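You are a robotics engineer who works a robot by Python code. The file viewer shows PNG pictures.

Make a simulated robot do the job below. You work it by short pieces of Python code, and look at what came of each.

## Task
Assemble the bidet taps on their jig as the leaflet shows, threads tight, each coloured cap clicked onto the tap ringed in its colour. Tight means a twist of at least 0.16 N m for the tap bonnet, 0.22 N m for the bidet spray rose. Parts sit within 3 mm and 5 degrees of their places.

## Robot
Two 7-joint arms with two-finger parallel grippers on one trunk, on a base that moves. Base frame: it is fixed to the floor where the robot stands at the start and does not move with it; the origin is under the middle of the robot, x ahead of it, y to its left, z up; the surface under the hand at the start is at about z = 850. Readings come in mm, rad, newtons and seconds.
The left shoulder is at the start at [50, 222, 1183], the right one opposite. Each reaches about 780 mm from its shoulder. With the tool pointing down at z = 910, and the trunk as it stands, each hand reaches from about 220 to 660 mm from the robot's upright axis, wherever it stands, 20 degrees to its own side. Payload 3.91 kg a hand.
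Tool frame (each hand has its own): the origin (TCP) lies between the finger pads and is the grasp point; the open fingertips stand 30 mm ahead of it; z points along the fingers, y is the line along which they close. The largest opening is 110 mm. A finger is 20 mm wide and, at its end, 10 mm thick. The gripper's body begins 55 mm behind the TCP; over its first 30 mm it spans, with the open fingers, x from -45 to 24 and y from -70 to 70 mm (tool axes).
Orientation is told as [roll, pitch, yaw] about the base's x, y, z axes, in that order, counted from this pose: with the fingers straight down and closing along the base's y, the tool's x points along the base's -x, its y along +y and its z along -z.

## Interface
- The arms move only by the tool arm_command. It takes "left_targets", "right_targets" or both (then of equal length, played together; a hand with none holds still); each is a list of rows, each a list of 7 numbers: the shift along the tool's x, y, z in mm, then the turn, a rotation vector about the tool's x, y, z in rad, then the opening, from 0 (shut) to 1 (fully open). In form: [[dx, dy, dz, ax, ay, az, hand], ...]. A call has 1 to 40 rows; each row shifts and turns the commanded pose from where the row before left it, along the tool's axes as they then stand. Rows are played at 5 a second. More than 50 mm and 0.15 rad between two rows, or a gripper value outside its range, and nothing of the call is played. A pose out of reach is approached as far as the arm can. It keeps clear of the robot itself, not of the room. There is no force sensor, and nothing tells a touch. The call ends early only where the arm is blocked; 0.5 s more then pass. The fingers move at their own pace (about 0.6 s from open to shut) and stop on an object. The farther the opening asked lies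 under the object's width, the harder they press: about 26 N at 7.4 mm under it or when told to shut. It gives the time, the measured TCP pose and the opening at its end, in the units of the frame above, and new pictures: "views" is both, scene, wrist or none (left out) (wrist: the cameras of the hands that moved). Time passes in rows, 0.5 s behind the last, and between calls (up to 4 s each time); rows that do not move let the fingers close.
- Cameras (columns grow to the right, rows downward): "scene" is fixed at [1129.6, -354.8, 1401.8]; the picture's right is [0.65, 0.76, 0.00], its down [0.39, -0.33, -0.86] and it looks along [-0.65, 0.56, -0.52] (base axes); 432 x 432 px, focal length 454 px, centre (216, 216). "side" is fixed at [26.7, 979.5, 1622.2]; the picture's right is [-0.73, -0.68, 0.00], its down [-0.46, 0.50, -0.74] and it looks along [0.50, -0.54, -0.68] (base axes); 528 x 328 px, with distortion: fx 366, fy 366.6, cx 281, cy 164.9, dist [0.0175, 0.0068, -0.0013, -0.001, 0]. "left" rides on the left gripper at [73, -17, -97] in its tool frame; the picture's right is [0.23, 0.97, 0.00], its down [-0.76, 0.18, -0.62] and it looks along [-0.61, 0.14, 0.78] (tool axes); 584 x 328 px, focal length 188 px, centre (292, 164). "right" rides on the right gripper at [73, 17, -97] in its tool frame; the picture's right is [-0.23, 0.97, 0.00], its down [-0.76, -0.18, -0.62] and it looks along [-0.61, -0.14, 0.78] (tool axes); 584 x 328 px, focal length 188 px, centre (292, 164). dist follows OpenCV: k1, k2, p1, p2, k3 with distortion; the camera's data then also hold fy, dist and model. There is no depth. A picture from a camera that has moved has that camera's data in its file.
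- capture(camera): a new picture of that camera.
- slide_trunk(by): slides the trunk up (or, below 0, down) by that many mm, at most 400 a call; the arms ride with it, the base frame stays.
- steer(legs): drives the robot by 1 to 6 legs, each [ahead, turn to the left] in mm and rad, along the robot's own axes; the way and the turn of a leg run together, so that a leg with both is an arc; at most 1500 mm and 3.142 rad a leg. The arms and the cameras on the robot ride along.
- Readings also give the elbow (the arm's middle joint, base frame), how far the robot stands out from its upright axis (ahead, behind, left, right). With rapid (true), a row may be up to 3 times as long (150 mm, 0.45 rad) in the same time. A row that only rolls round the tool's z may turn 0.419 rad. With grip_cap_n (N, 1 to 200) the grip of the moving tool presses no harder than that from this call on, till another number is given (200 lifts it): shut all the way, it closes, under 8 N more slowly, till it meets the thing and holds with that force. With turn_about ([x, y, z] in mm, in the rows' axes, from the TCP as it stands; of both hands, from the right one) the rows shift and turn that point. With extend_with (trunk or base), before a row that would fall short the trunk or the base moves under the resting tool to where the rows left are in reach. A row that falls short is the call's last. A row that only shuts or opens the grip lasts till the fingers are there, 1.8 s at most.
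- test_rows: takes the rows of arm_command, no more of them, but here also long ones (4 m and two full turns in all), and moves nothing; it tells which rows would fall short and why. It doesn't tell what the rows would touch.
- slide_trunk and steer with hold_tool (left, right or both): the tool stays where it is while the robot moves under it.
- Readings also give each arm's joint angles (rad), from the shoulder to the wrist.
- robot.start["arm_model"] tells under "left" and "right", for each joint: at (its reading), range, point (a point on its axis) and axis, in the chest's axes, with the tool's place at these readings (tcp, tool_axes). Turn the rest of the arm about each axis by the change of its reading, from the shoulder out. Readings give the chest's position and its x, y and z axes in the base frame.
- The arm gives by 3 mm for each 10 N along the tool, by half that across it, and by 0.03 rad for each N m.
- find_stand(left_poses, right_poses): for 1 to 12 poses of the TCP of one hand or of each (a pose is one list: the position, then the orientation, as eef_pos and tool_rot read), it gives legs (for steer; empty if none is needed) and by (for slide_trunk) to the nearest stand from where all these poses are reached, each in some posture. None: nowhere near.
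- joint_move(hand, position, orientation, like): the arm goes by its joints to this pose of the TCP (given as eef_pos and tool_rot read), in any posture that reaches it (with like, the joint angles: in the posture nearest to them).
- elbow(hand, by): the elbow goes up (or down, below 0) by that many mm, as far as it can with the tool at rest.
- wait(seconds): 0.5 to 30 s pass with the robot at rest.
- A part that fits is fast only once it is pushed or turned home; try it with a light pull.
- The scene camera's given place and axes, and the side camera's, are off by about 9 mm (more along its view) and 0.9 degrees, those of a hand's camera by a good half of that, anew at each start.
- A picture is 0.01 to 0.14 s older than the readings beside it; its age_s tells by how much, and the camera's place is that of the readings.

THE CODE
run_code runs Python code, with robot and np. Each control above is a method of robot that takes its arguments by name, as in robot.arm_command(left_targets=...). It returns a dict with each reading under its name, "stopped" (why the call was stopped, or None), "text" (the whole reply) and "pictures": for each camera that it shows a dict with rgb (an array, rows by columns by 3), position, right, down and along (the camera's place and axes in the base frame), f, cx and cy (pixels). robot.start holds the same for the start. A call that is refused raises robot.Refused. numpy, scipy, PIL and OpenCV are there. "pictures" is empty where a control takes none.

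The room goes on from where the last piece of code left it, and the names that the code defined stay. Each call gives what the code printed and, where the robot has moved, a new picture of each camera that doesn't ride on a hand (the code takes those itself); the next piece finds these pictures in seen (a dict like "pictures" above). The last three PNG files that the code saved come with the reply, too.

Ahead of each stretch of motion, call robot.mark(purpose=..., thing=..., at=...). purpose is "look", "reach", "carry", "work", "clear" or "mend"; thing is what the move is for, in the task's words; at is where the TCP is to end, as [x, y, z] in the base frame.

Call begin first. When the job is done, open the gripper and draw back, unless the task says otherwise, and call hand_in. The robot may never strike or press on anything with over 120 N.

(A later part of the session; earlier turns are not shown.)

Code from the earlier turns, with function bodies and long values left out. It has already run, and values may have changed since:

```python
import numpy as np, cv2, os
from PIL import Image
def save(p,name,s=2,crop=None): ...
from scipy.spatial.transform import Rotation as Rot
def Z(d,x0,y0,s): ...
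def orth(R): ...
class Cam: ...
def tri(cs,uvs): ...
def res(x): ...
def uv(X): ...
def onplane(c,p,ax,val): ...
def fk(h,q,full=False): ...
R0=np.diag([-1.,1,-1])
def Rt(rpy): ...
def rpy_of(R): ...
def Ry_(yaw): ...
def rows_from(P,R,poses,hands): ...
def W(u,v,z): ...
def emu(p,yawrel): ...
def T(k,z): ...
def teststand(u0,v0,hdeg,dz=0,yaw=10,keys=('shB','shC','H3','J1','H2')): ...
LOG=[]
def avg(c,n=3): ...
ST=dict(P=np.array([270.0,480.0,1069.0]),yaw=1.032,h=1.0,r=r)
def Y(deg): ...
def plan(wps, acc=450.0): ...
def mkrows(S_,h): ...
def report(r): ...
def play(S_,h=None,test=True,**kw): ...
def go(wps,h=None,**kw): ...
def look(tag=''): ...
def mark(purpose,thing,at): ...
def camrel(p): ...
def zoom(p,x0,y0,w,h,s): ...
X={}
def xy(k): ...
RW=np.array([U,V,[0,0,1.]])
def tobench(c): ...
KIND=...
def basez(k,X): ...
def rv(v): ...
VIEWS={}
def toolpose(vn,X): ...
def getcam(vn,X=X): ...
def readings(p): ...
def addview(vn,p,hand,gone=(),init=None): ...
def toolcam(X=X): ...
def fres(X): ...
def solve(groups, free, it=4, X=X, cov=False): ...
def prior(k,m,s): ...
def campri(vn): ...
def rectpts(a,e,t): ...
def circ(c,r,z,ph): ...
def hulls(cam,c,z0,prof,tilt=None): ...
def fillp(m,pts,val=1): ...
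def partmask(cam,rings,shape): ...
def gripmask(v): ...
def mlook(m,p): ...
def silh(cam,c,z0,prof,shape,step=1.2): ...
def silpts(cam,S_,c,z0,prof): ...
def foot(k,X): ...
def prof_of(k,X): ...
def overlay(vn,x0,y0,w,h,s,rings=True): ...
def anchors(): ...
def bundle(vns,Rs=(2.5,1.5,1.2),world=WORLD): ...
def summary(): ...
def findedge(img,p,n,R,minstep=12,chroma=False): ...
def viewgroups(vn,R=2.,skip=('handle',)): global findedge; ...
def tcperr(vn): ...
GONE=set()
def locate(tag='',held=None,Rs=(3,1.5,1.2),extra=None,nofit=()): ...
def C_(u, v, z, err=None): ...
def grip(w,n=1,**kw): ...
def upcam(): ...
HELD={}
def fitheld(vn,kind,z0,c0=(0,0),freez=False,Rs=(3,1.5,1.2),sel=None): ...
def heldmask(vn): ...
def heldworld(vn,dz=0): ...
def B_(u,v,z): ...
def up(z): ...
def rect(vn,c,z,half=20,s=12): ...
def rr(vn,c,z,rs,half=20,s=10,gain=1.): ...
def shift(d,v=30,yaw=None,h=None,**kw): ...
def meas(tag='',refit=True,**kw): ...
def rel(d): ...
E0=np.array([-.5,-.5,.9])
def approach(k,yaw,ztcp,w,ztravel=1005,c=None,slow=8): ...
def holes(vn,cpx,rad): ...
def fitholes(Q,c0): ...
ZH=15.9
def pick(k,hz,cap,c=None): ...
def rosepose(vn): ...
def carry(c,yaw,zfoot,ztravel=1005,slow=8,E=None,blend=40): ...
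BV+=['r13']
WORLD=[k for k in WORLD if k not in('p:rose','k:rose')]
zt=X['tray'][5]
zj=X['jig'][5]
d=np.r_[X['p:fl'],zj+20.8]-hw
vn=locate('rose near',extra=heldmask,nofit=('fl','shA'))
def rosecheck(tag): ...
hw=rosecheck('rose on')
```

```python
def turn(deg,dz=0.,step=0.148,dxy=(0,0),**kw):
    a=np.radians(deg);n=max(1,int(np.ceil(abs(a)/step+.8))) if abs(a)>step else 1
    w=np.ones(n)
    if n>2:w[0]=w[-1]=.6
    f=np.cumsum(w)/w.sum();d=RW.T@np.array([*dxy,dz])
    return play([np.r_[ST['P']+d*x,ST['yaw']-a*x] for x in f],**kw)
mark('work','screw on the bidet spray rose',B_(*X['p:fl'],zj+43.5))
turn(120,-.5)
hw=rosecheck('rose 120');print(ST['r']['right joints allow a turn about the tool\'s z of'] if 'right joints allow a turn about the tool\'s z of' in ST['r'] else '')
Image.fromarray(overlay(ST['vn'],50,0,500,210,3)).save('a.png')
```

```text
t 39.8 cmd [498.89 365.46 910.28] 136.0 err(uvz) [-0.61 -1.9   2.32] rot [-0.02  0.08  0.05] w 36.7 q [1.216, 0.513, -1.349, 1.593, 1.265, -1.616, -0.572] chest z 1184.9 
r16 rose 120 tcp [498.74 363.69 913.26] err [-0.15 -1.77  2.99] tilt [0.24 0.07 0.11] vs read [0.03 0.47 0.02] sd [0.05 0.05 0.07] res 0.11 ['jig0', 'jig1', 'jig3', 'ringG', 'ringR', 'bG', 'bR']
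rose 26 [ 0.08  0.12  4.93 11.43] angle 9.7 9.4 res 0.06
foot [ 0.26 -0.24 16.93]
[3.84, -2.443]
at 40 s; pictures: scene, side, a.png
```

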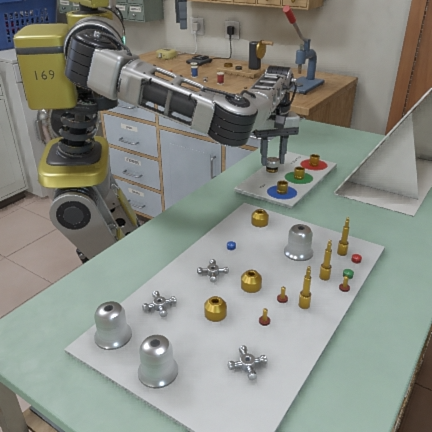

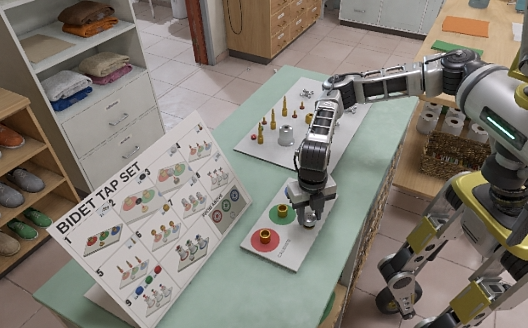

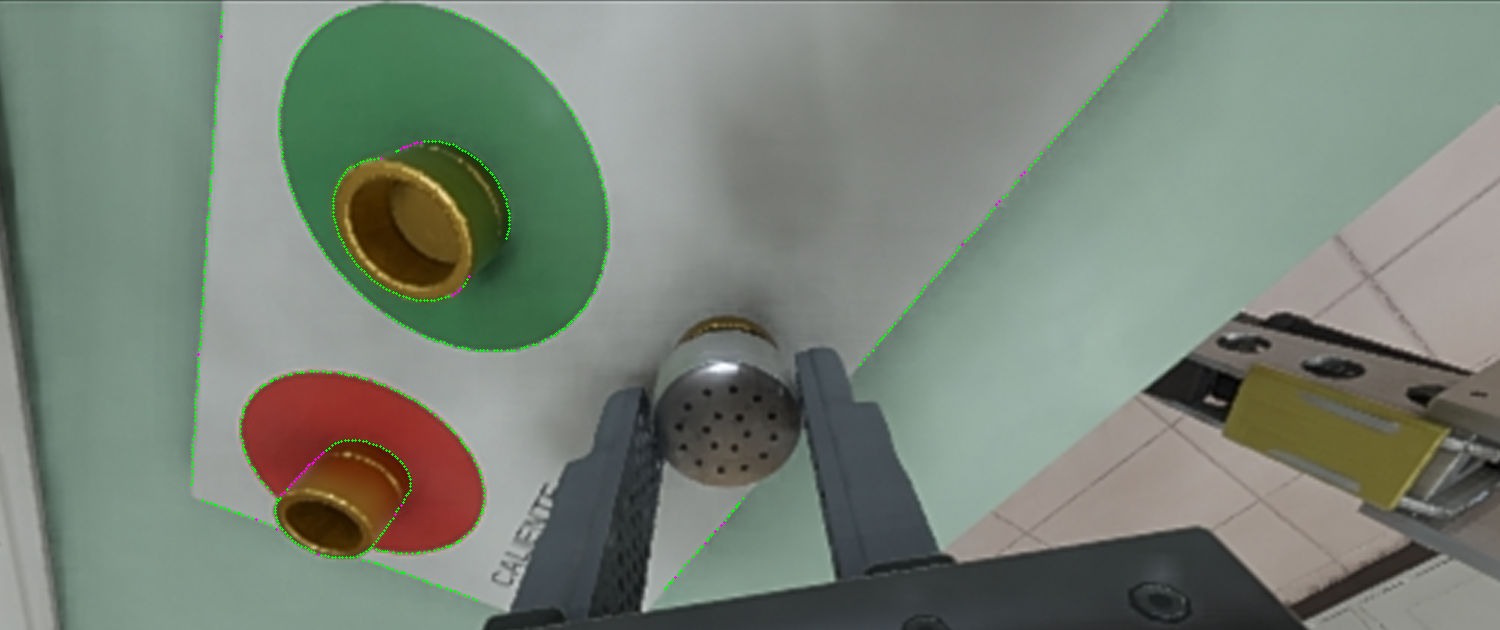

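```python
turn(190,-.6)
hw=rosecheck('rose 310');print(ST['r']['right joints allow a turn about the tool\'s z of'])
A2={c:avg(c) for c in ['scene','side']}
Image.fromarray(np.hstack([zoom(LOG[-1],250,85,85,85,7),zoom(A2['scene'],252,145,40,40,14.875),zoom(A2['side'],288,198,40,40,14.875)])).save('a.png')
```

```text
t 44.9 cmd [498.89 365.46 909.68] -54.0 err(uvz) [-1.66 -1.19  2.92] rot [-0.33  0.04 -0.18] w 36.7 q [0.948, 0.401, -0.965, 1.587, 0.984, -1.864, 2.628] chest z 1185.3 
r17 rose 310 tcp [498.55 364.25 911.81] err [-0.34 -1.21  2.14] tilt [-0.27 -0.07 -0.26] vs read [ 0.58 -0.08 -0.8 ] sd [0.09 0.09 0.13] res 0.24 ['jig1', 'ringG', 'ringR', 'bR', 'bG']
rose 29 [-0.01  0.09  4.95 11.47] angle 9.7 9.9 res 0.08
foot [ 0.36  0.14 15.48]
[0.524, -5.76]
at 45 s; pictures: scene, side, a.png
```

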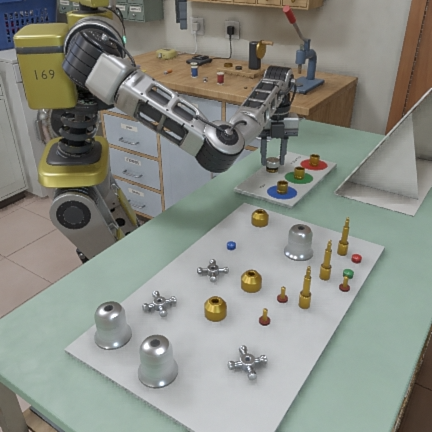

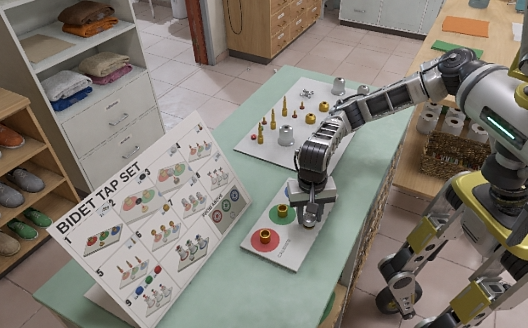

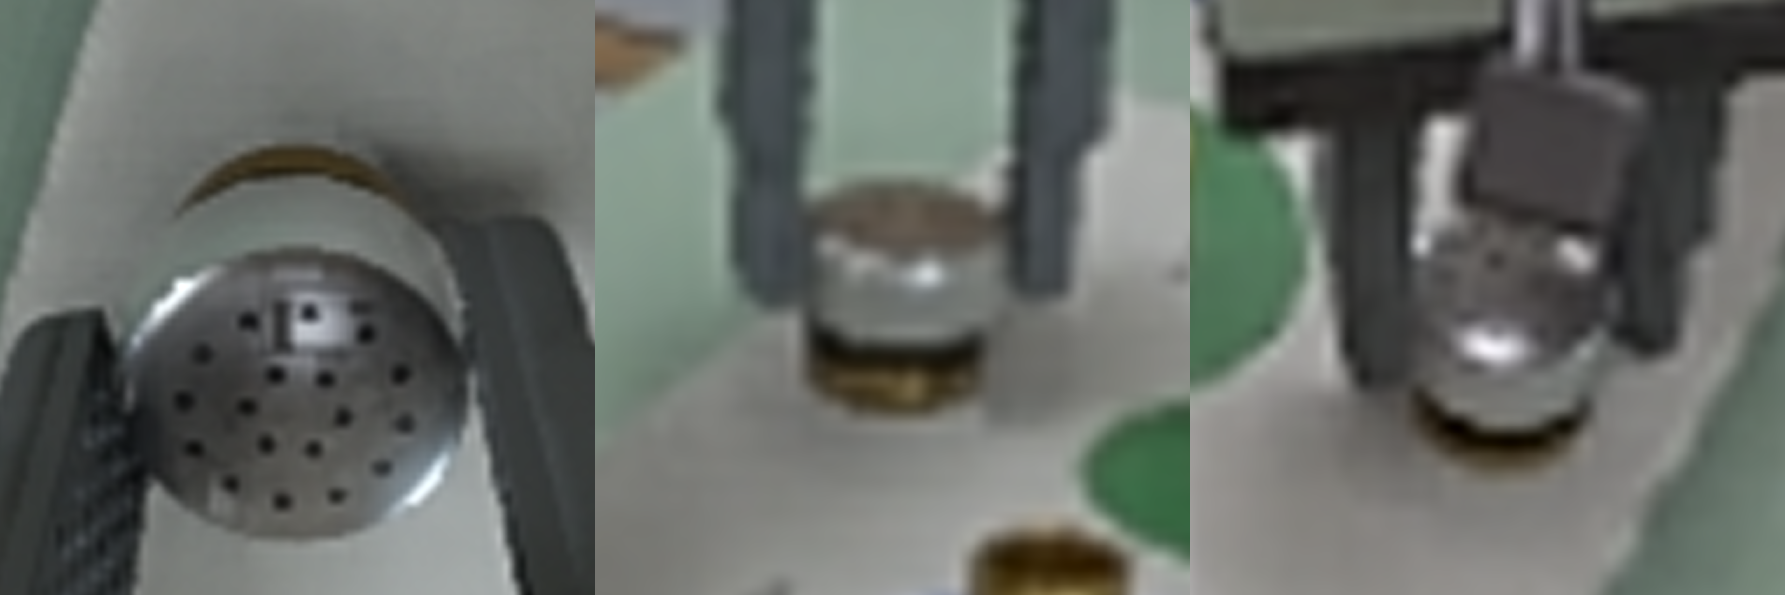

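```python
print(ST['r']['right_elbow'])
def rewind(deg,wopen,dz=0.,cap=None,dxy=(0,0)):
    grip(wopen)
    a=np.radians(deg);n=int(np.ceil(a/.41+.8));w=np.ones(n);w[0]=w[-1]=.6;f=np.cumsum(w)/w.sum()
    S_=[np.r_[ST['P'],ST['yaw']+a*x] for x in f]
    if dz or any(dxy): S_.append(np.r_[rel([*dxy,dz]),S_[-1][3]])
    play(S_)
def rosefree(vn):
    cam=getcam(vn);best=None
    hp=holes(vn,cam.proj(np.r_[X['p:fl'],zj+30]),19)
    z=zj+30
    for i in range(3):
        a,res_=fitholes(cam.onz(hp,z)[:,:2],X['p:fl'])
        dirn=cam.C[:2]-X['p:fl'];z+=-(a[:2]-X['p:fl'])@dirn/(dirn@dirn)*(cam.C[2]-z)
    print('rose in world: foot',round(z-zj-ZH,2),'centre',a[:2]-X['p:fl'],'r',a[2:4],'angle',round(np.degrees(a[5])%60,1),round(np.degrees(a[4])%30,1),'res',round(res_,2),'yaw err',round(np.degrees(X['c:'+vn][5]),2))
    return z-ZH
for v_ in('r15','r16','r17'): rosefree(v_)
rewind(305,50)
grip(0,grip_cap_n=16)
vn=locate('regrip',extra=heldmask,nofit=('fl','shA'));HELD['z']=rosefree(vn)-X['c:'+vn][2];rosepose(vn)
turn(150,-1.0)
rosecheck('rose 460');rosefree(ST['vn'])
```

```text
[469.0, 218.7, 1030.2]
rose in world: foot 17.15 centre [ 0.36 -0.19] r [ 4.96 11.4 ] angle 25.4 25.3 res 0.07 yaw err -0.06
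rose in world: foot 16.3 centre [0.06 0.04] r [ 4.96 11.5 ] angle 25.9 25.5 res 0.04 yaw err 0.11
rose in world: foot 15.38 centre [0.36 0.15] r [ 4.96 11.49] angle 15.5 15.6 res 0.06 yaw err -0.26
t 45.4 cmd [498.89 365.46 909.68] -54.0 err(uvz) [-0.04  0.54  1.62] rot [-0.24 -0.03 -0.29] w 49.7 q [0.949, 0.398, -0.965, 1.581, 0.983, -1.862, 2.63] chest z 1184.7 
t 48.6 cmd [498.89 365.46 909.68] 251.0 err(uvz) [-2.4  -1.61 -0.28] rot [-0.01 -0.17  0.28] w 49.7 q [1.316, 0.522, -1.492, 1.592, 1.346, -1.529, -2.559] chest z 1183.8 
t 49.6 cmd [498.89 365.46 909.68] 251.0 err(uvz) [-2.37 -1.51 -0.18] rot [-0.07 -0.17 -0.01] w 37.2 q [1.314, 0.522, -1.491, 1.592, 1.346, -1.531, -2.552] chest z 1183.8 
r18 regrip tcp [498.71 364.33 910.34] err [-0.18 -1.13  0.67] tilt [-0.18 -0.09 -0.06] vs read [0.53 0.36 0.1 ] sd [0.04 0.04 0.07] res 0.11 ['J2', 'J3', 'jig0', 'jig1', 'jig2', 'ringB', 'ringG', 'bG', 'bB']
rose in world: foot 15.72 centre [ 0.37 -0.23] r [ 4.99 11.41] angle 15.1 15.6 res 0.04 yaw err -0.06
rose 24 [ 0.48  0.1   4.99 11.41] angle 4.3 4.7 res 0.05
t 53.8 cmd [498.89 365.46 908.68] 101.0 err(uvz) [-0.98 -2.83  1.72] rot [-0.18 -0.03 -0.19] w 37.2 q [1.175, 0.503, -1.304, 1.59, 1.227, -1.646, 0.031] chest z 1185.8 
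r19 rose 460 tcp [498.49 363.23 909.94] err [-0.4  -2.23  1.26] tilt [-0.15 -0.1  -0.14] vs read [ 0.61  0.46 -0.6 ] sd [0.07 0.08 0.13] res 0.19 ['jig0', 'jig1', 'ringB', 'ringG', 'ringR', 'bG']
rose 22 [ 0.39  0.06  5.   11.44] angle 4.9 4.9 res 0.05
foot [ 0.11 -0.51 15.31]
rose in world: foot 14.59 centre [ 0.1 -0. ] r [ 5.03 11.5 ] angle 45.8 15.8 res 0.04 yaw err -0.14
at 54 s; pictures: scene, side
```

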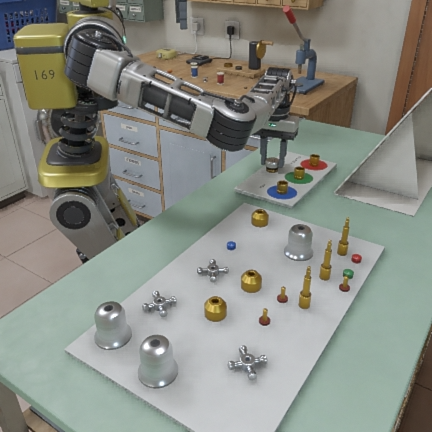

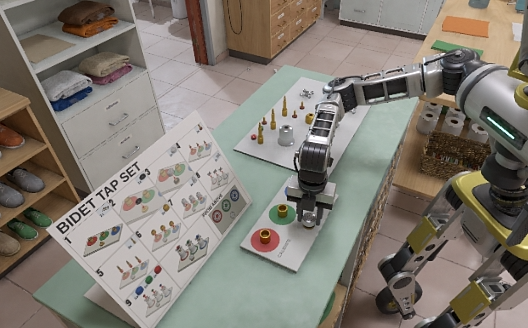

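```python
turn(155,-.8)
rosecheck('rose 615');rosefree(ST['vn']);print(X['c:'+ST['vn']][3:]-VIEWS[ST['vn']]['meas'][3:])
A2={c:avg(c) for c in ['scene','side']}
Image.fromarray(np.hstack([zoom(LOG[-1],250,85,85,85,5),zoom(A2['scene'],252,145,40,40,10.625),zoom(A2['side'],288,198,40,40,10.625)])).save('a.png')
```

```text
t 58.1 cmd [498.89 365.46 907.88] -54.0 err(uvz) [-1.14 -0.82  1.12] rot [-0.08 -0.01 -0.12] w 37.2 q [0.956, 0.414, -0.986, 1.59, 0.998, -1.843, 2.634] chest z 1184.5 
r20 rose 615 tcp [498.33 364.39 908.77] err [-0.56 -1.07  0.89] tilt [-0.1  -0.03 -0.1 ] vs read [ 0.56  0.29 -0.67] sd [0.09 0.09 0.13] res 0.24 ['jig1', 'ringG', 'ringR', 'bR', 'bG']
rose 29 [ 0.17  0.03  5.03 11.44] angle 6.1 5.6 res 0.06
foot [ 0.17  0.18 14.14]
rose in world: foot 13.95 centre [0.22 0.09] r [ 5.04 11.47] angle 12.0 11.5 res 0.06 yaw err -0.1
[ 0. -0. -0.]
at 58 s; pictures: scene, side, a.png
```

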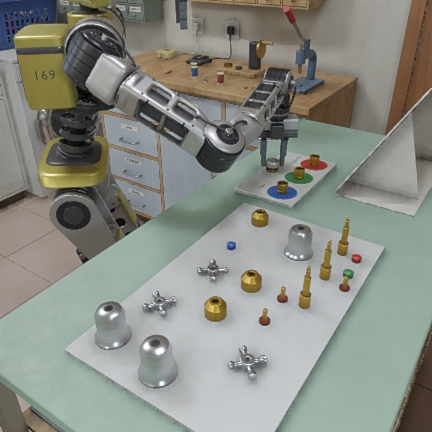

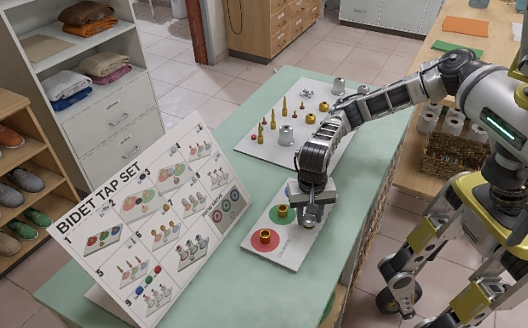

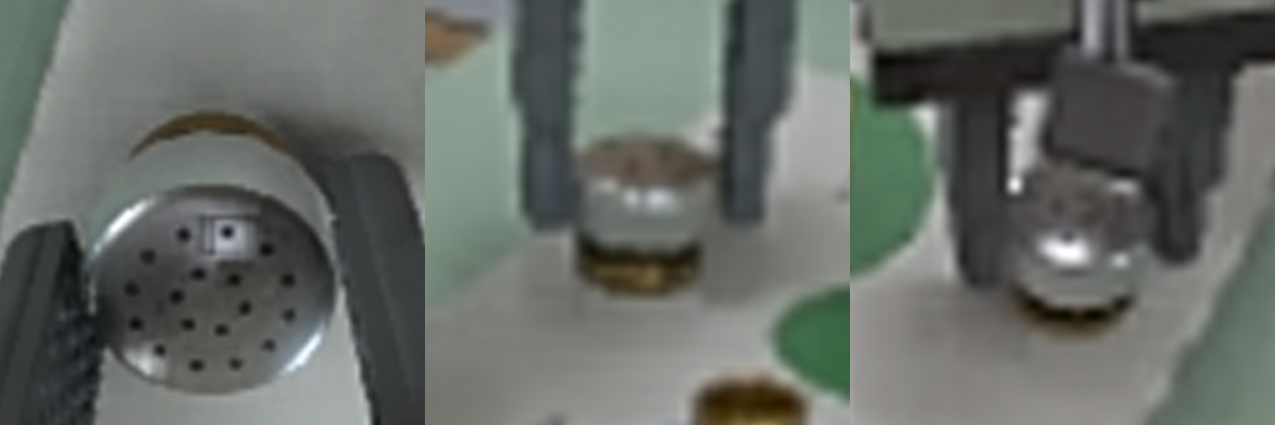

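```python
rewind(305,50)
grip(0,grip_cap_n=16)
vn=locate('regrip',extra=heldmask,nofit=('fl','shA'));HELD['z']=rosefree(vn)-X['c:'+vn][2];a0=rosepose(vn)
turn(150,-.8)
rosecheck('rose 765');rosefree(ST['vn'])
a1=rosepose(ST['vn']);slip=(np.degrees(a1[5]-a0[5])+30)%60-30;print('slip',slip)
if abs(slip)<2 and np.degrees(X['c:'+ST['vn']][5])<.25:
    turn(155,-.7)
    rosecheck('rose 920');rosefree(ST['vn'])
```

```text
t 58.6 cmd [498.89 365.46 907.88] -54.0 err(uvz) [-1.12 -0.72  2.92] rot [-0.13  0.11 -0.17] w 50.4 q [0.96, 0.408, -0.984, 1.583, 0.998, -1.845, 2.634] chest z 1184.5 
t 61.9 cmd [498.89 365.46 907.88] 251.0 err(uvz) [-2.1  -2.    2.12] rot [-0.23  0.01  0.45] w 50.4 q [1.312, 0.52, -1.497, 1.588, 1.346, -1.524, -2.562] chest z 1186.4 
t 62.7 cmd [498.89 365.46 907.88] 251.0 err(uvz) [-1.08 -1.35  2.62] rot [-0.3  -0.27  0.17] w 37.3 q [1.311, 0.52, -1.496, 1.588, 1.344, -1.524, -2.559] chest z 1186.4 
r21 regrip tcp [498.65 364.28 909.76] err [-0.24 -1.18  1.88] tilt [-0.27 -0.08  0.23] vs read [ 0.59  0.54 -0.77] sd [0.05 0.04 0.07] res 0.11 ['J2', 'jig0', 'jig1', 'jig2', 'ringB', 'ringG', 'bG', 'bB']
rose in world: foot 14.18 centre [ 0.33 -0.21] r [ 4.99 11.4 ] angle 12.0 11.4 res 0.06 yaw err 0.23
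rose 26 [ 0.37  0.09  4.98 11.39] angle 0.8 0.3 res 0.06
t 66.9 cmd [498.89 365.46 907.08] 101.0 err(uvz) [-2.04 -1.81  1.62] rot [-0.36  0.08  0.04] w 37.3 q [1.169, 0.499, -1.297, 1.585, 1.223, -1.651, 0.024] chest z 1185.7 
r22 rose 765 tcp [498.51 363.42 909.48] err [-0.38 -2.04  2.4 ] tilt [-0.33  0.01  0.03] vs read [ 0.37 -0.11 -0.34] sd [0.07 0.08 0.13] res 0.2 ['jig0', 'jig1', 'ringB', 'ringG', 'ringR', 'bG']
rose 21 [ 0.3   0.08  5.01 11.49] angle 0.5 0.2 res 0.04
foot [ 0.06 -0.52 13.9 ]
rose in world: foot 13.22 centre [ 0.08 -0.  ] r [ 5.03 11.54] angle 41.5 11.3 res 0.04 yaw err 0.03
rose 21 [ 0.3   0.08  5.01 11.49] angle 0.5 0.2 res 0.04
slip -0.3428882057626481
t 71.7 cmd [498.89 365.46 906.38] -54.0 err(uvz) [ 0.11 -1.16  2.42] rot [-0.17  0.06  0.11] w 37.3 q [0.958, 0.414, -0.991, 1.588, 1.002, -1.84, 2.634] chest z 1186.5 
r23 rose 920 tcp [498.47 364.23 908.16] err [-0.42 -1.23  1.78] tilt [-0.16  0.05 -0.02] vs read [-0.45  0.51 -1.43] sd [0.09 0.09 0.12] res 0.23 ['jig1', 'ringG', 'ringR', 'bR', 'bG']
rose 27 [ 0.11  0.05  4.99 11.46] angle 0.2 0.7 res 0.08
foot [ 0.25  0.05 12.58]
rose in world: foot 12.59 centre [0.26 0.11] r [ 5.   11.46] angle 6.2 6.7 res 0.07 yaw err -0.02
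at 72 s; pictures: scene, side
```

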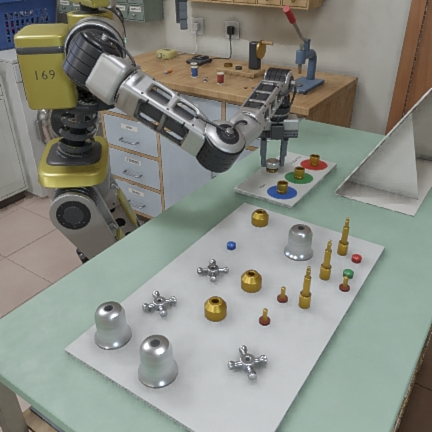

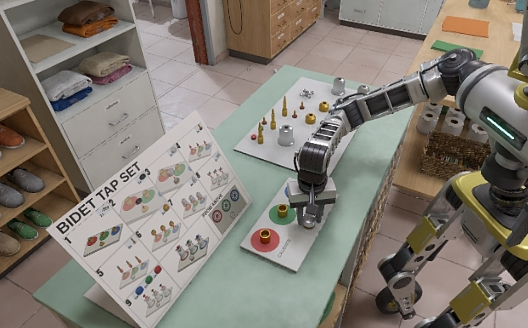

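```python
rewind(305,50)
grip(0,grip_cap_n=16)
vn=locate('regrip',extra=heldmask,nofit=('fl','shA'));HELD['z']=rosefree(vn)-X['c:'+vn][2];a0=rosepose(vn)
for deg in(105,100,100):
    turn(deg,-.45)
    rosecheck('rose 4');rosefree(ST['vn']);vn=ST['vn']
    a1=rosepose(vn);slip=(np.degrees(a1[5]-a0[5])+30)%60-30;print('slip',slip,'lag seen',np.degrees(X['c:'+vn][5]),'lag read',np.degrees(VIEWS[vn]['meas'][5]))
    if abs(slip)>2 or np.degrees(X['c:'+vn][5])>.4: break
```

```text
t 72.9 cmd [498.89 365.46 906.38] -54.0 err(uvz) [-1.43 -1.46  3.22] rot [-0.17  0.06  0.11] w 50.3 q [0.96, 0.414, -0.99, 1.587, 1.004, -1.843, 2.634] chest z 1186.5 
t 76.2 cmd [498.89 365.46 906.38] 251.0 err(uvz) [-2.65 -1.75  3.12] rot [-0.19 -0.28  0.28] w 50.3 q [1.319, 0.522, -1.51, 1.59, 1.347, -1.515, -2.553] chest z 1187.2 
t 77.1 cmd [498.89 365.46 906.38] 251.0 err(uvz) [-1.08 -1.35  3.62] rot [ 0.34 -0.02  0.28] w 37.6 q [1.318, 0.527, -1.506, 1.595, 1.347, -1.511, -2.555] chest z 1187.2 
r24 regrip tcp [498.63 363.99 909.58] err [-0.27 -1.47  3.2 ] tilt [ 0.17 -0.03  0.23] vs read [ 0.39  0.49 -1.31] sd [0.04 0.04 0.07] res 0.11 ['J2', 'jig0', 'jig1', 'jig2', 'ringB', 'ringG', 'bG', 'bB']
rose in world: foot 12.71 centre [ 0.34 -0.21] r [ 4.99 11.42] angle 6.7 6.7 res 0.08 yaw err 0.23
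rose 27 [ 0.2   0.07  4.99 11.43] angle 55.4 25.5 res 0.09
t 80.3 cmd [498.89 365.46 905.93] 146.0 err(uvz) [-0.96 -2.01  2.47] rot [-0.24 -0.16  0.02] w 37.6 q [1.216, 0.51, -1.363, 1.59, 1.264, -1.607, -0.745] chest z 1185.0 
r25 rose 4 tcp [498.78 363.74 909.38] err [-0.11 -1.72  3.45] tilt [ 0.03 -0.    0.04] vs read [0.98 1.47 0.12] sd [0.04 0.05 0.06] res 0.13 ['jig0', 'jig1', 'jig3', 'ringG', 'ringR', 'bG', 'bR']
rose 30 [ 0.18  0.06  5.02 11.51] angle 55.5 25.7 res 0.09
foot [ 0.3  -0.22 12.52]
rose in world: foot 11.95 centre [0.04 0.04] r [ 5.05 11.56] angle 21.5 21.7 res 0.06 yaw err 0.04
rose 30 [ 0.18  0.06  5.02 11.51] angle 55.5 25.7 res 0.09
slip 0.02306068896515967 lag seen 0.0406615704960205 lag read 0.06031033118978809
t 83.2 cmd [498.89 365.46 905.48] 46.0 err(uvz) [0.56 0.48 4.72] rot [-0.21 -0.02  0.27] w 37.3 q [1.107, 0.478, -1.204, 1.583, 1.161, -1.707, 0.953] chest z 1186.1 
r26 rose 4 tcp [499.36 365.08 910.29] err [ 0.47 -0.38  4.81] tilt [-0.18  0.01  0.37] vs read [-0.2   0.22 -0.11] sd [0.1  0.1  0.12] res 0.11 ['tray1', 'jig1', 'jig2', 'jig3', 'ringB', 'ringG', 'bB']
rose 18 [-2.35  0.18  4.97 11.37] angle 31.1 1.0 res 0.03
foot [-0.7  -0.64 13.43]
rose in world: foot 11.95 centre [ 0.07 -0.11] r [ 5.03 11.51] angle 17.5 17.4 res 0.03 yaw err 0.37
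rose 18 [-2.35  0.18  4.97 11.37] angle 31.1 1.0 res 0.03
slip -24.300015192745185 lag seen 0.36632392418752124 lag read 0.3645621492915247
at 83 s; pictures: scene, side
```

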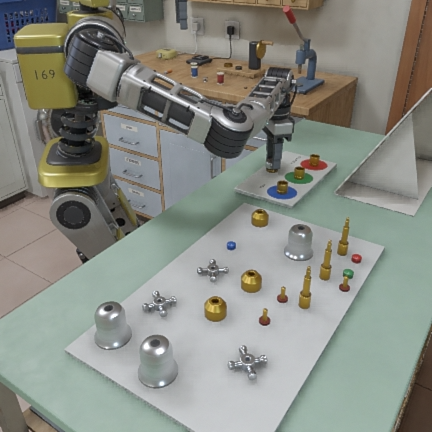

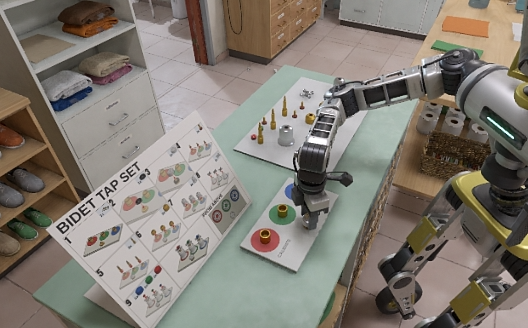

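```python
grip(0,grip_cap_n=200)
turn(25,0,step=.1,dxy=(-.8,-.8))
vn=locate('rose tight',extra=heldmask,nofit=('fl','shA'));HELD['z']=rosefree(vn)-X['c:'+vn][2];rosepose(vn)
print('lag seen',np.degrees(X['c:'+vn][5]),'lag read',np.degrees(VIEWS[vn]['meas'][5]))
A2={c:avg(c) for c in ['scene','side']}
Image.fromarray(np.hstack([zoom(LOG[-1],250,85,85,85,5),zoom(A2['scene'],252,145,40,40,10.625),zoom(A2['side'],288,198,40,40,10.625)])).save('a.png')
```

```text
t 83.6 cmd [498.89 365.46 905.48] 46.0 err(uvz) [0.56 0.48 4.72] rot [-0.16 -0.05  0.26] w 37.4 q [1.105, 0.48, -1.204, 1.585, 1.159, -1.705, 0.955] chest z 1186.1 
t 85.1 cmd [498.09 364.66 905.48] 21.0 err(uvz) [-0.8  -1.65  3.12] rot [-0.16 -0.26  1.03] w 37.4 q [1.079, 0.471, -1.171, 1.593, 1.131, -1.731, 1.375] chest z 1186.4 
r27 rose tight tcp [497.47 363.67 910.41] err [-0.62 -0.99  4.93] tilt [-0.25 -0.14  1.26] vs read [-0.06  0.87  0.67] sd [0.07 0.06 0.06] res 0.12 ['boA', 'S2', 'cG', 'J1', 'S3', 'tray1', 'jig1', 'jig2', 'jig3', 'ringB', 'ringG', 'bG', 'bB']
rose in world: foot 12.04 centre [ 0.01 -0.08] r [ 4.99 11.52] angle 16.0 15.5 res 0.05 yaw err 1.26
rose 25 [ 0.88  0.03  4.99 11.51] angle 53.6 23.2 res 0.06
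lag seen 1.258737430319598 lag read 1.0938968755353438
at 85 s; pictures: scene, side, a.png
```

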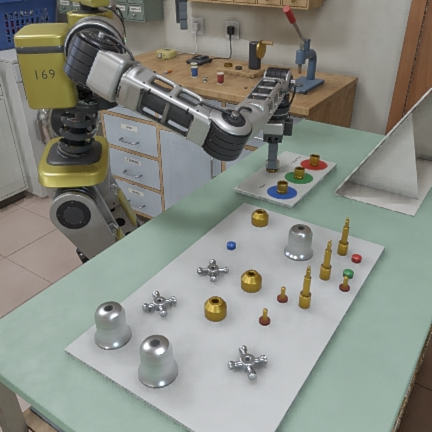

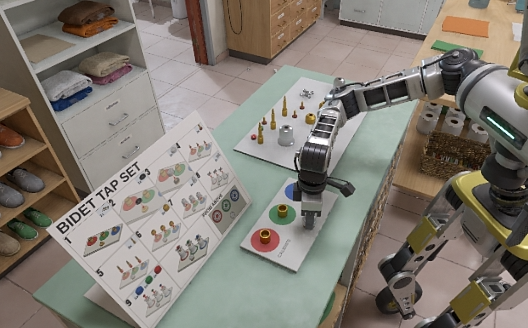

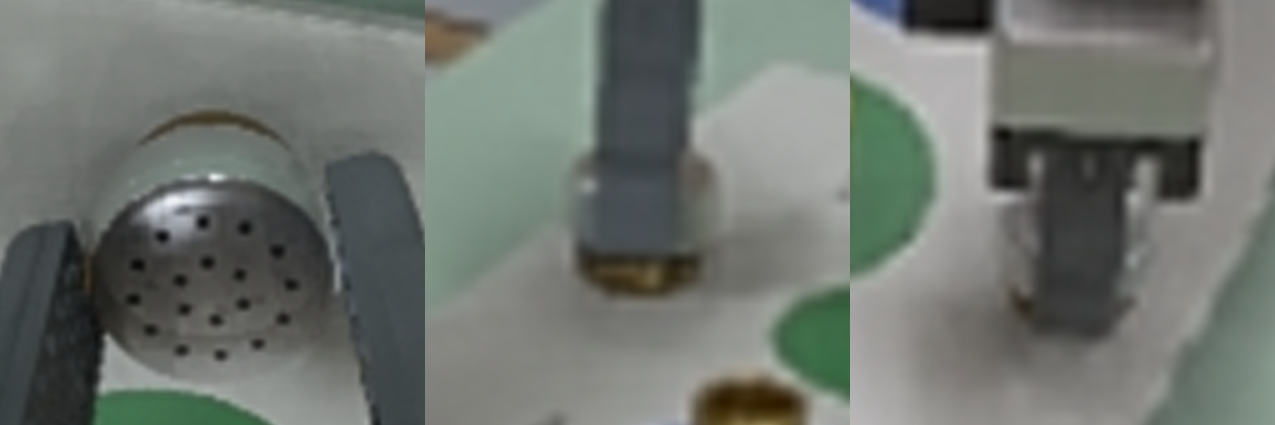

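```python
mark('clear','bidet spray rose',B_(*X['p:fl'],zj+47))
grip(52)
KIND['roseP']='rose';X['p:roseP']=X['p:fl'].copy()
PLACED={'roseP':12.}
def basez(k,X): 
    if k in PLACED: return X['jig'][5]+PLACED[k]
    return X['jig'][5] if KIND[k] in('body','stub') else X['tray'][5]
for v_ in VIEWS.values(): v_['gone'].add('roseP')
NOFIT={'roseP','fl','shA','shB','shC'}
_loc=locate
def locate(tag='',extra=None,nofit=(),**kw): return _loc(tag,extra=extra,nofit=set(nofit)|NOFIT,**kw)
vn=locate('rose free');rosefree(vn)
E0=ST['err'].copy()*[.5,.5,1]+[-.2,-.5,0];print(E0)
mark('reach','jumper valve',B_(*X['p:J3'],zt+50))
def approach(k,yaw,ztcp,w,ztravel=1005,c=None,slow=8,wlate=0):
    t=C_(*(X['p:'+k] if c is None else c),ztcp,E0)
    S_=plan([(up(max(ztravel,ST['P'][2]+1)),ST['yaw'],200,40),(np.r_[t[:2],ztravel],Y(yaw),230,max(1,min(40,ztravel-ztcp-20))),(t+[0,0,slow],Y(yaw),130,0),(t,Y(yaw),25,0)])
    z0=ST['P'][2];i0=next((i for i,s in enumerate(S_) if s[2]>z0+wlate),0)+1
    return play(S_,[ST['h'] if i<i0 and wlate else w/110 for i in range(len(S_))])
approach('J3',15,zt+30+30,24,wlate=30)
vn=locate('J3 hover');print(X['c:'+vn][:2]-X['p:J3'])
Image.fromarray(overlay(vn,100,0,400,210,3)).save('a.png')
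```

```text
t 85.6 cmd [498.09 364.66 905.48] 21.0 err(uvz) [-1.3  -0.48  5.72] rot [0.06 0.11 0.17] w 52.1 q [1.077, 0.471, -1.168, 1.593, 1.133, -1.73, 1.389] chest z 1186.5 
r28 rose free tcp [497.06 364.5  911.13] err [-1.03 -0.16  5.65] tilt [0.03 0.01 0.24] vs read [-0.19  1.19  0.19] sd [0.08 0.07 0.06] res 0.13 ['boA', 'S2', 'cG', 'J1', 'S3', 'tray1', 'jig1', 'jig2', 'jig3', 'ringB', 'ringG', 'bG', 'bB']
rose in world: foot 12.0 centre [ 0.01 -0.11] r [ 5.01 11.5 ] angle 15.4 15.5 res 0.06 yaw err 0.24
[-0.71 -0.58  5.65]
t 90.5 cmd [ 750.13 -136.99  911.99] 15.0 err(uvz) [ 0.56 -0.01  3.41] rot [-0.23 -0.07  0.5 ] w 24.3 q [0.941, 1.62, -1.265, 1.227, 1.709, -1.278, 0.086] chest z 1185.8 
r29 J3 hover tcp [ 750.64 -137.2   916.78] err [ 0.51 -0.21  4.79] tilt [-0.22  0.04  0.42] vs read [-0.59  0.36 -0.04] sd [0.03 0.03 0.04] res 0.12 ['boC', 'boB', 'J3', 'J2', 'S3', 'S2', 'S1', 'cR', 'tray1', 'tray2', 'tray3']
[1.23 0.37]
at 90 s; pictures: scene, side, a.png
```

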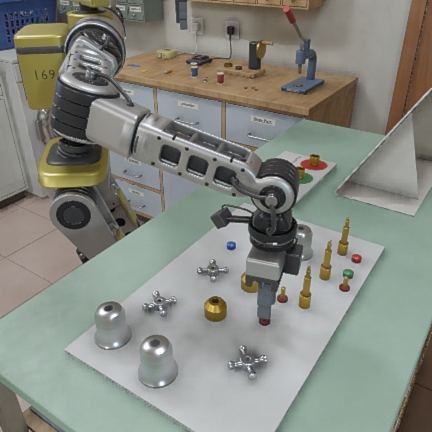

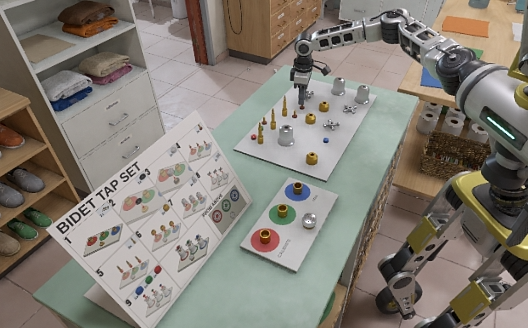

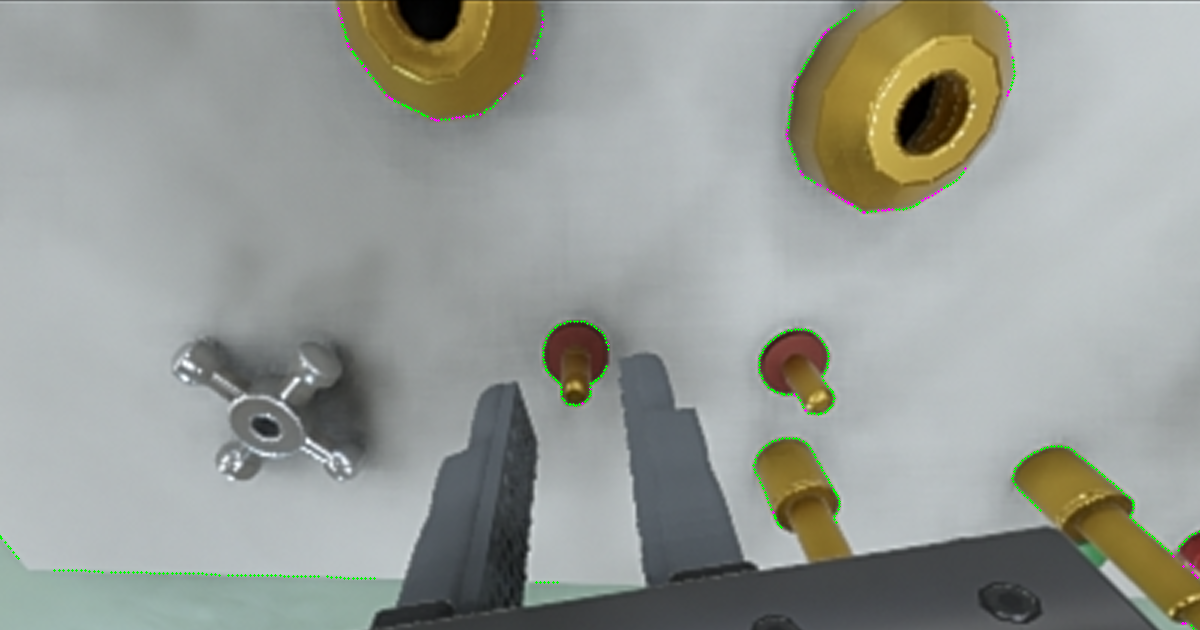

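```python
ST['Rerr']=np.eye(3)
def mkrows(S_,h):
    hs=h if hasattr(h,'__len__') else [h]*len(S_)
    Re=Rot.from_matrix(ST['Rerr']).as_rotvec();n=len(S_);m=min(n,3)
    poses=[(s[:3],rv(Re*max(0,1-(i+1)/m))@Ry_(s[3])) for i,s in enumerate(S_)]
    rows=rows_from(ST['P'],ST['Rerr']@Ry_(ST['yaw']),poses,hs);ST['Rerr']=np.eye(3)
    return rows,hs
def rebase(rot=True):
    global E0
    t=X['c:'+ST['vn']];ST['P']=RW.T@t[:3];ST['err']=np.zeros(3);E0=np.zeros(3)
    if rot and np.degrees(np.linalg.norm(t[3:5]))>.2:
        ST['Rerr']=rv(RW.T@np.r_[t[3:5],0])
    if rot: ST['yaw']+=t[5]
rebase()
def pick(k,hz,cap,c=None,yaw=None):
    vn=ST['vn'];d=np.r_[X['p:'+k] if c is None else c,X['tray'][5]+30+hz]-X['c:'+vn][:3];y=ST['yaw'] if yaw is None else Y(yaw)
    go([(rel(d+[0,0,min(4,-d[2]/2)]),y,60,0),(rel(d),y,20,0)])
    grip(0,grip_cap_n=cap);GONE.add(k)
    HELD.update(kind=KIND[k],z=-30-hz,c=np.zeros(2))
    vn=locate(k+' gripped',extra=heldmask);HELD['z']=X['tray'][5]-X['c:'+vn][2]
    return vn
vn=pick('J3',19.5,14)
fitheld(vn,'jumper',HELD['z']);print(heldworld(vn),X['p:J3'])
Image.fromarray(overlay(vn,250,85,85,85,8)).save('a.png')
```

```text
t 91.3 cmd [ 749.41 -137.57  907.14] 15.4 err(uvz) [-0.71  0.5  -1.04] rot [0.34 0.21 0.02] w 24.3 q [0.922, 1.616, -1.285, 1.225, 1.733, -1.237, 0.077] chest z 1185.8 
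t 92.5 cmd [ 749.41 -137.57  907.14] 15.4 err(uvz) [-0.83  0.43 -0.94] rot [0.4  0.11 0.02] w 6.5 q [0.922, 1.618, -1.285, 1.225, 1.733, -1.237, 0.077] chest z 1185.8 
r30 J3 gripped tcp [ 749.   -137.28  906.55] err [-0.41  0.29 -0.59] tilt [ 0.36  0.02 -0.01] vs read [-0.04  0.51  0.11] sd [0.03 0.03 0.03] res 0.14 ['boC', 'boB', 'J2', 'S3', 'S2', 'S1', 'cR', 'tray1', 'tray2', 'tray3']
held jumper [ 0.69 -0.68] [-48.91] sd {'c': array([0.09, 0.13])} n 31 res 0.06
[ 749.83 -137.44  857.64] [ 749.41 -137.57]
at 93 s; pictures: scene, side, a.png
```

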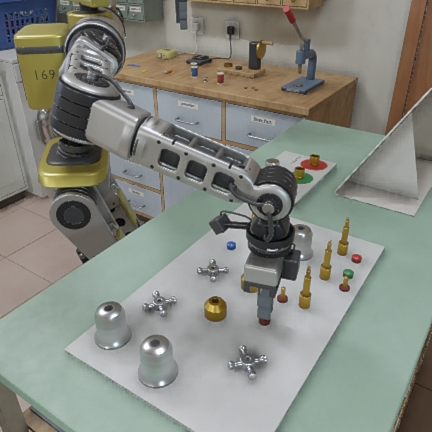

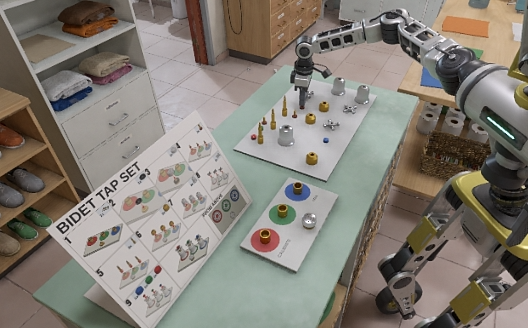

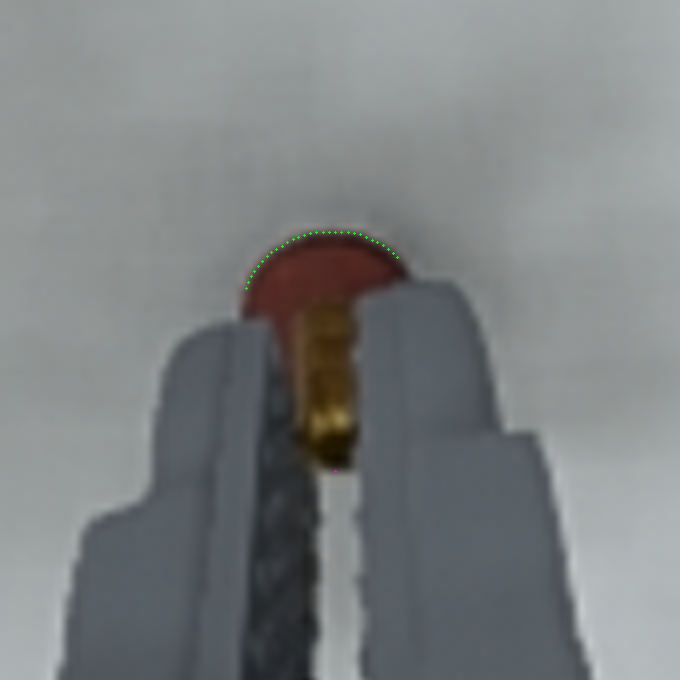

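```python
ST['Rerr']=rv(RW.T@np.radians([.22,0,0]))
mark('carry','jumper valve into the red tap',B_(*X['p:bR'],zj+8+49))
E0=np.array([-.5,-.3,0.])
carry(X['p:bR'],30,zj+31,ztravel=1008)
hw=meas('J over R');print(hw-np.r_[X['p:bR'],zj])
Image.fromarray(overlay(ST['vn'],50,0,500,215,3)).save('a.png')
```

```text
t 98.0 cmd [576.13 458.93 943.61] 30.0 err(uvz) [3.42 1.23 0.59] rot [ 0.16  0.33 -0.24] w 6.4 q [1.346, 0.138, -1.236, 0.771, 1.203, -1.613, 0.833] chest z 1188.6 
r31 J over R tcp [580.74 460.09 943.72] err [4.6  1.16 0.11] tilt [ 0.15  0.27 -0.36] vs read [ 0.51  0.61 -0.6 ] sd [0.06 0.05 0.09] res 0.14 ['S1', 'cR', 'tray1', 'jig1', 'jig2', 'jig3', 'ringB', 'ringG', 'ringR', 'bR', 'bG', 'bB']
held jumper [ 0.28 -0.39] [-48.91] sd {'c': array([0.09, 0.14])} n 29 res 0.08
[ 4.37  1.63 31.11]
at 98 s; pictures: scene, side, a.png
```

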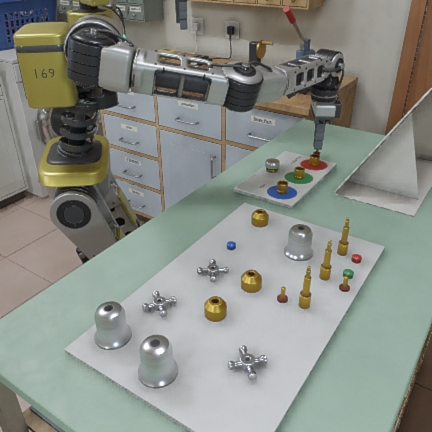

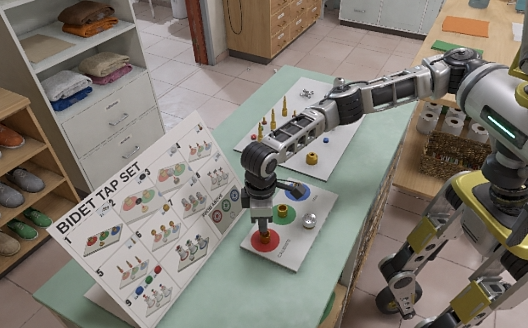

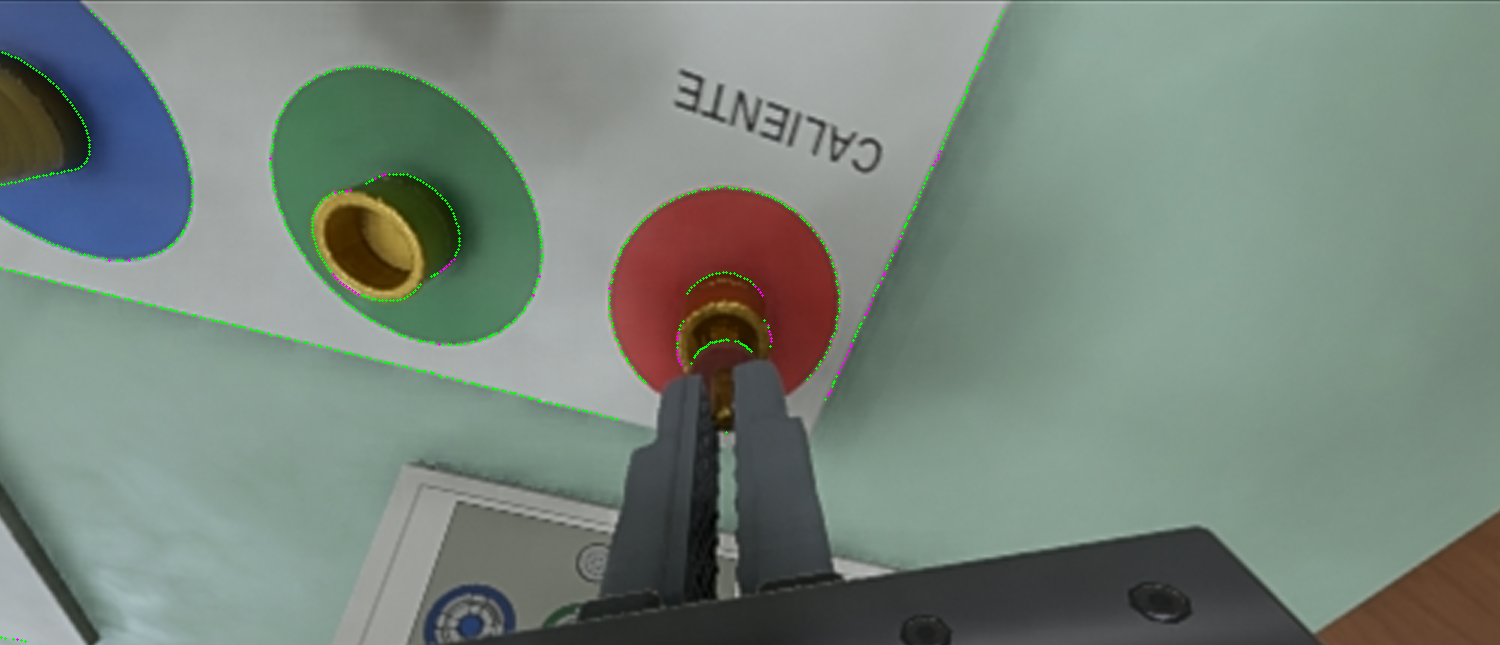

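```python
BV+=['r16','r23','r29','r31']
WORLD=[k for k in WORLD if k not in('p:fl','k:stub')]
sd=bundle(BV,(1.5,1.2));summary();zt=X['tray'][5];zj=X['jig'][5]
for c in 'BGR': X['p:b'+c]=X['ring'+c].copy()
WORLD=[k for k in WORLD if k not in('p:bB','p:bG','p:bR','k:body')];X['k:body']=np.array([13.2,8,13.1,26,10.5]);NOFIT|={'bB','bG','bR'}
for v_ in VIEWS.values(): v_['nofit']=set(v_.get('nofit',()))|{'bB','bG','bR'}
ST['yaw']-=np.radians(.42)
def rebase():
    global E0
    ST['P']=RW.T@X['c:'+ST['vn']][:3];ST['err']=np.zeros(3);E0=np.zeros(3)
fitheld('r31','jumper',HELD['z'],HELD['c']);hw=heldworld('r31');d=np.r_[X['p:bR'],zj+27.5]-hw;print(d)
shift(d,15)
hw=meas('J near R');print(hw-np.r_[X['p:bR'],zj])
def show(vn,c,zs,s=8,half=20,gain=1.3):
    return [rr(vn,c,zj+z,rs,half,s,gain) for z,rs in zs]
Image.fromarray(np.hstack([overlay(ST['vn'],262,85,60,60,8)]+show(ST['vn'],X['p:bR'],[(26,[10.5,13.2]),(hw[2]-zj,[9.5])],12))).save('a.png')
```

```text
he [ 70.93  16.73 -97.22] [-0.18 -0.11  0.08] [ 9.57 29.9   0.82] [0.23 0.12 0.63] [0.03 0.03 0.04]
tray [ 521.73  850.83 -355.25  183.36    0.    857.79]; jig [467.91 624.75 225.07 501.68  -0.   863.82]; ringr [36.75]; ringB [576.03 268.53]; ringG [576.3  363.42]; ringR [576.66 458.35]; bias [-0.21]; p:W [ 796.93 -145.17]; p:J1 [828.35  13.41]; p:J2 [749.56 -73.34]; p:J3 [ 749.51 -137.6 ]; p:S1 [785.97 114.5 ]; p:S2 [786.4   24.51]; p:S3 [786.73 -65.64]; p:boA [595.09 123.67]; p:boB [686.35 -72.23]; p:boC [ 672.56 -166.17]; p:shA [713.34  69.28]; p:shB [ 566.06 -295.89]; p:shC [ 669.73 -310.26]; p:cB [593.38   8.93]; p:cR [817.78 105.76]; p:cG [820.81  51.32]; p:bB [576.09 268.4 ]; p:bG [576.34 363.32]; p:bR [576.57 458.17]; k:washer [15.89  5.04  6.  ]; k:jumper [ 9.66  4.73  3.95 26.74]; k:spindle [ 9.75 25.65  5.87 61.04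  3.68 75.45  2.54 82.38]; k:bonnet [18.67 19.6  11.83 28.8   6.  ]; k:shroud [29.62 23.73 23.01 23.2  22.6  19.29 56.91  6.  ]; k:cap [9.4  9.66 5.   9.5 ]; k:body [13.27  8.55 13.42 25.42  9.5 ]; 
held jumper [ 0.27 -0.39] [-48.91] sd {'c': array([0.09, 0.14])} n 29 res 0.09
[-4.22 -1.38 -3.52]
t 98.9 cmd [571.91 457.54 940.08] 29.6 err(uvz) [ 2.28  2.75 -2.08] rot [-0.16 -0.16  0.18] w 6.4 q [1.36, 0.147, -1.292, 0.798, 1.248, -1.6, 0.862] chest z 1183.5 
r32 J near R tcp [575.18 459.59 939.44] err [ 3.27  2.04 -0.64] tilt [-0.17 -0.06  0.1 ] vs read [ 0.49 -0.75  0.74] sd [0.07 0.06 0.1 ] res 0.09 ['S1', 'cR', 'tray1', 'jig1', 'jig2', 'jig3', 'ringB', 'ringG', 'ringR']
held jumper [ 0.59 -0.62] [-48.91] sd {'c': array([0.09, 0.18])} n 25 res 0.06
[-0.61  0.84 26.72]
at 99 s; pictures: scene, side, a.png
```

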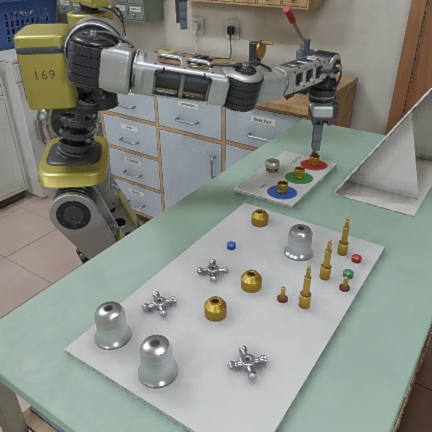

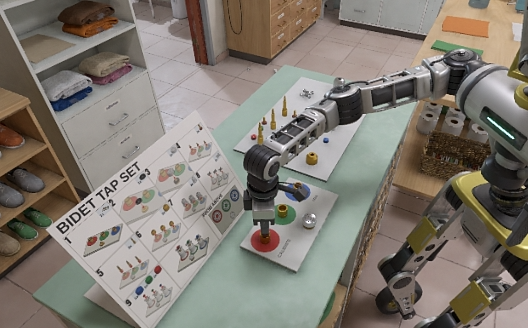

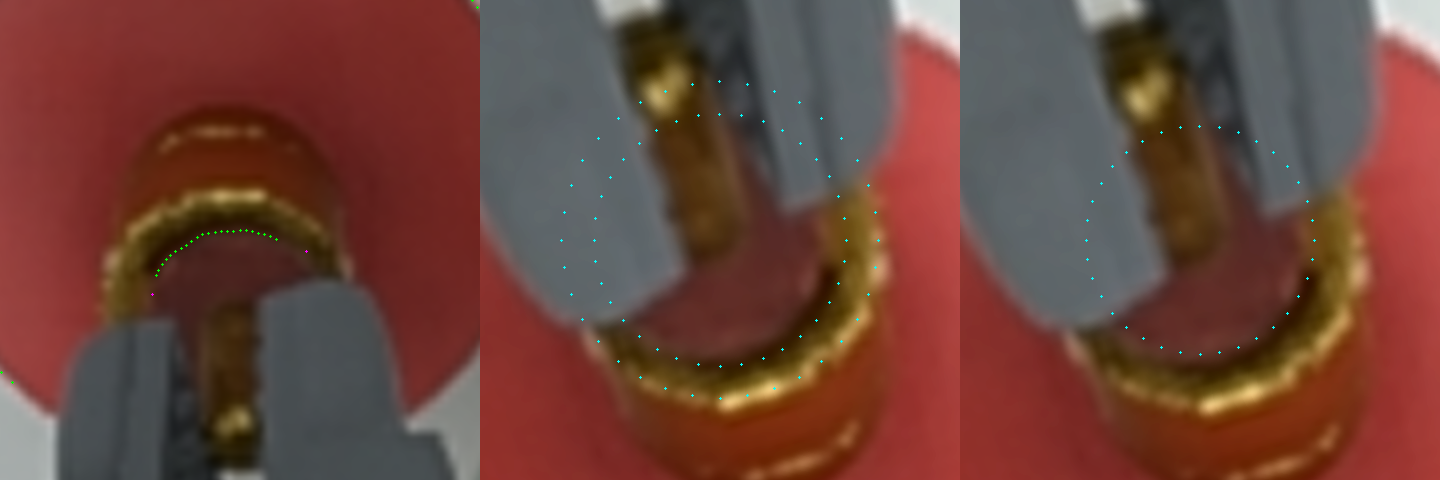

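```python
d=np.r_[X['p:bR'],zj+22]-hw
go([(rel([d[0],d[1],0]),ST['yaw'],6,.3),(rel(d),ST['yaw'],10,0)])
hw=meas('J in R',refit=False);print(hw-np.r_[X['p:bR'],zj])
Image.fromarray(np.hstack([overlay(ST['vn'],262,85,60,60,8)]+show(ST['vn'],X['p:bR'],[(26,[10.5,13.2]),(hw[2]-zj+4.7,[9.5])],12))).save('a.png')
```

```text
t 100.0 cmd [572.52 456.7  935.36] 29.6 err(uvz) [ 2.41  3.28 -1.36] rot [-0.24 -0.08  0.18] w 6.4 q [1.351, 0.145, -1.292, 0.794, 1.243, -1.593, 0.859] chest z 1183.5 
r33 J in R tcp [575.66 459.04 935.1 ] err [ 3.14  2.34 -0.26] tilt [-0.22  0.    0.09] vs read [ 0.76 -0.45  1.11] sd [0.07 0.06 0.09] res 0.1 ['S1', 'cR', 'tray1', 'jig1', 'jig2', 'jig3', 'ringB', 'ringG', 'ringR']
[-0.19  0.26 22.37]
at 100 s; pictures: scene, side, a.png
```

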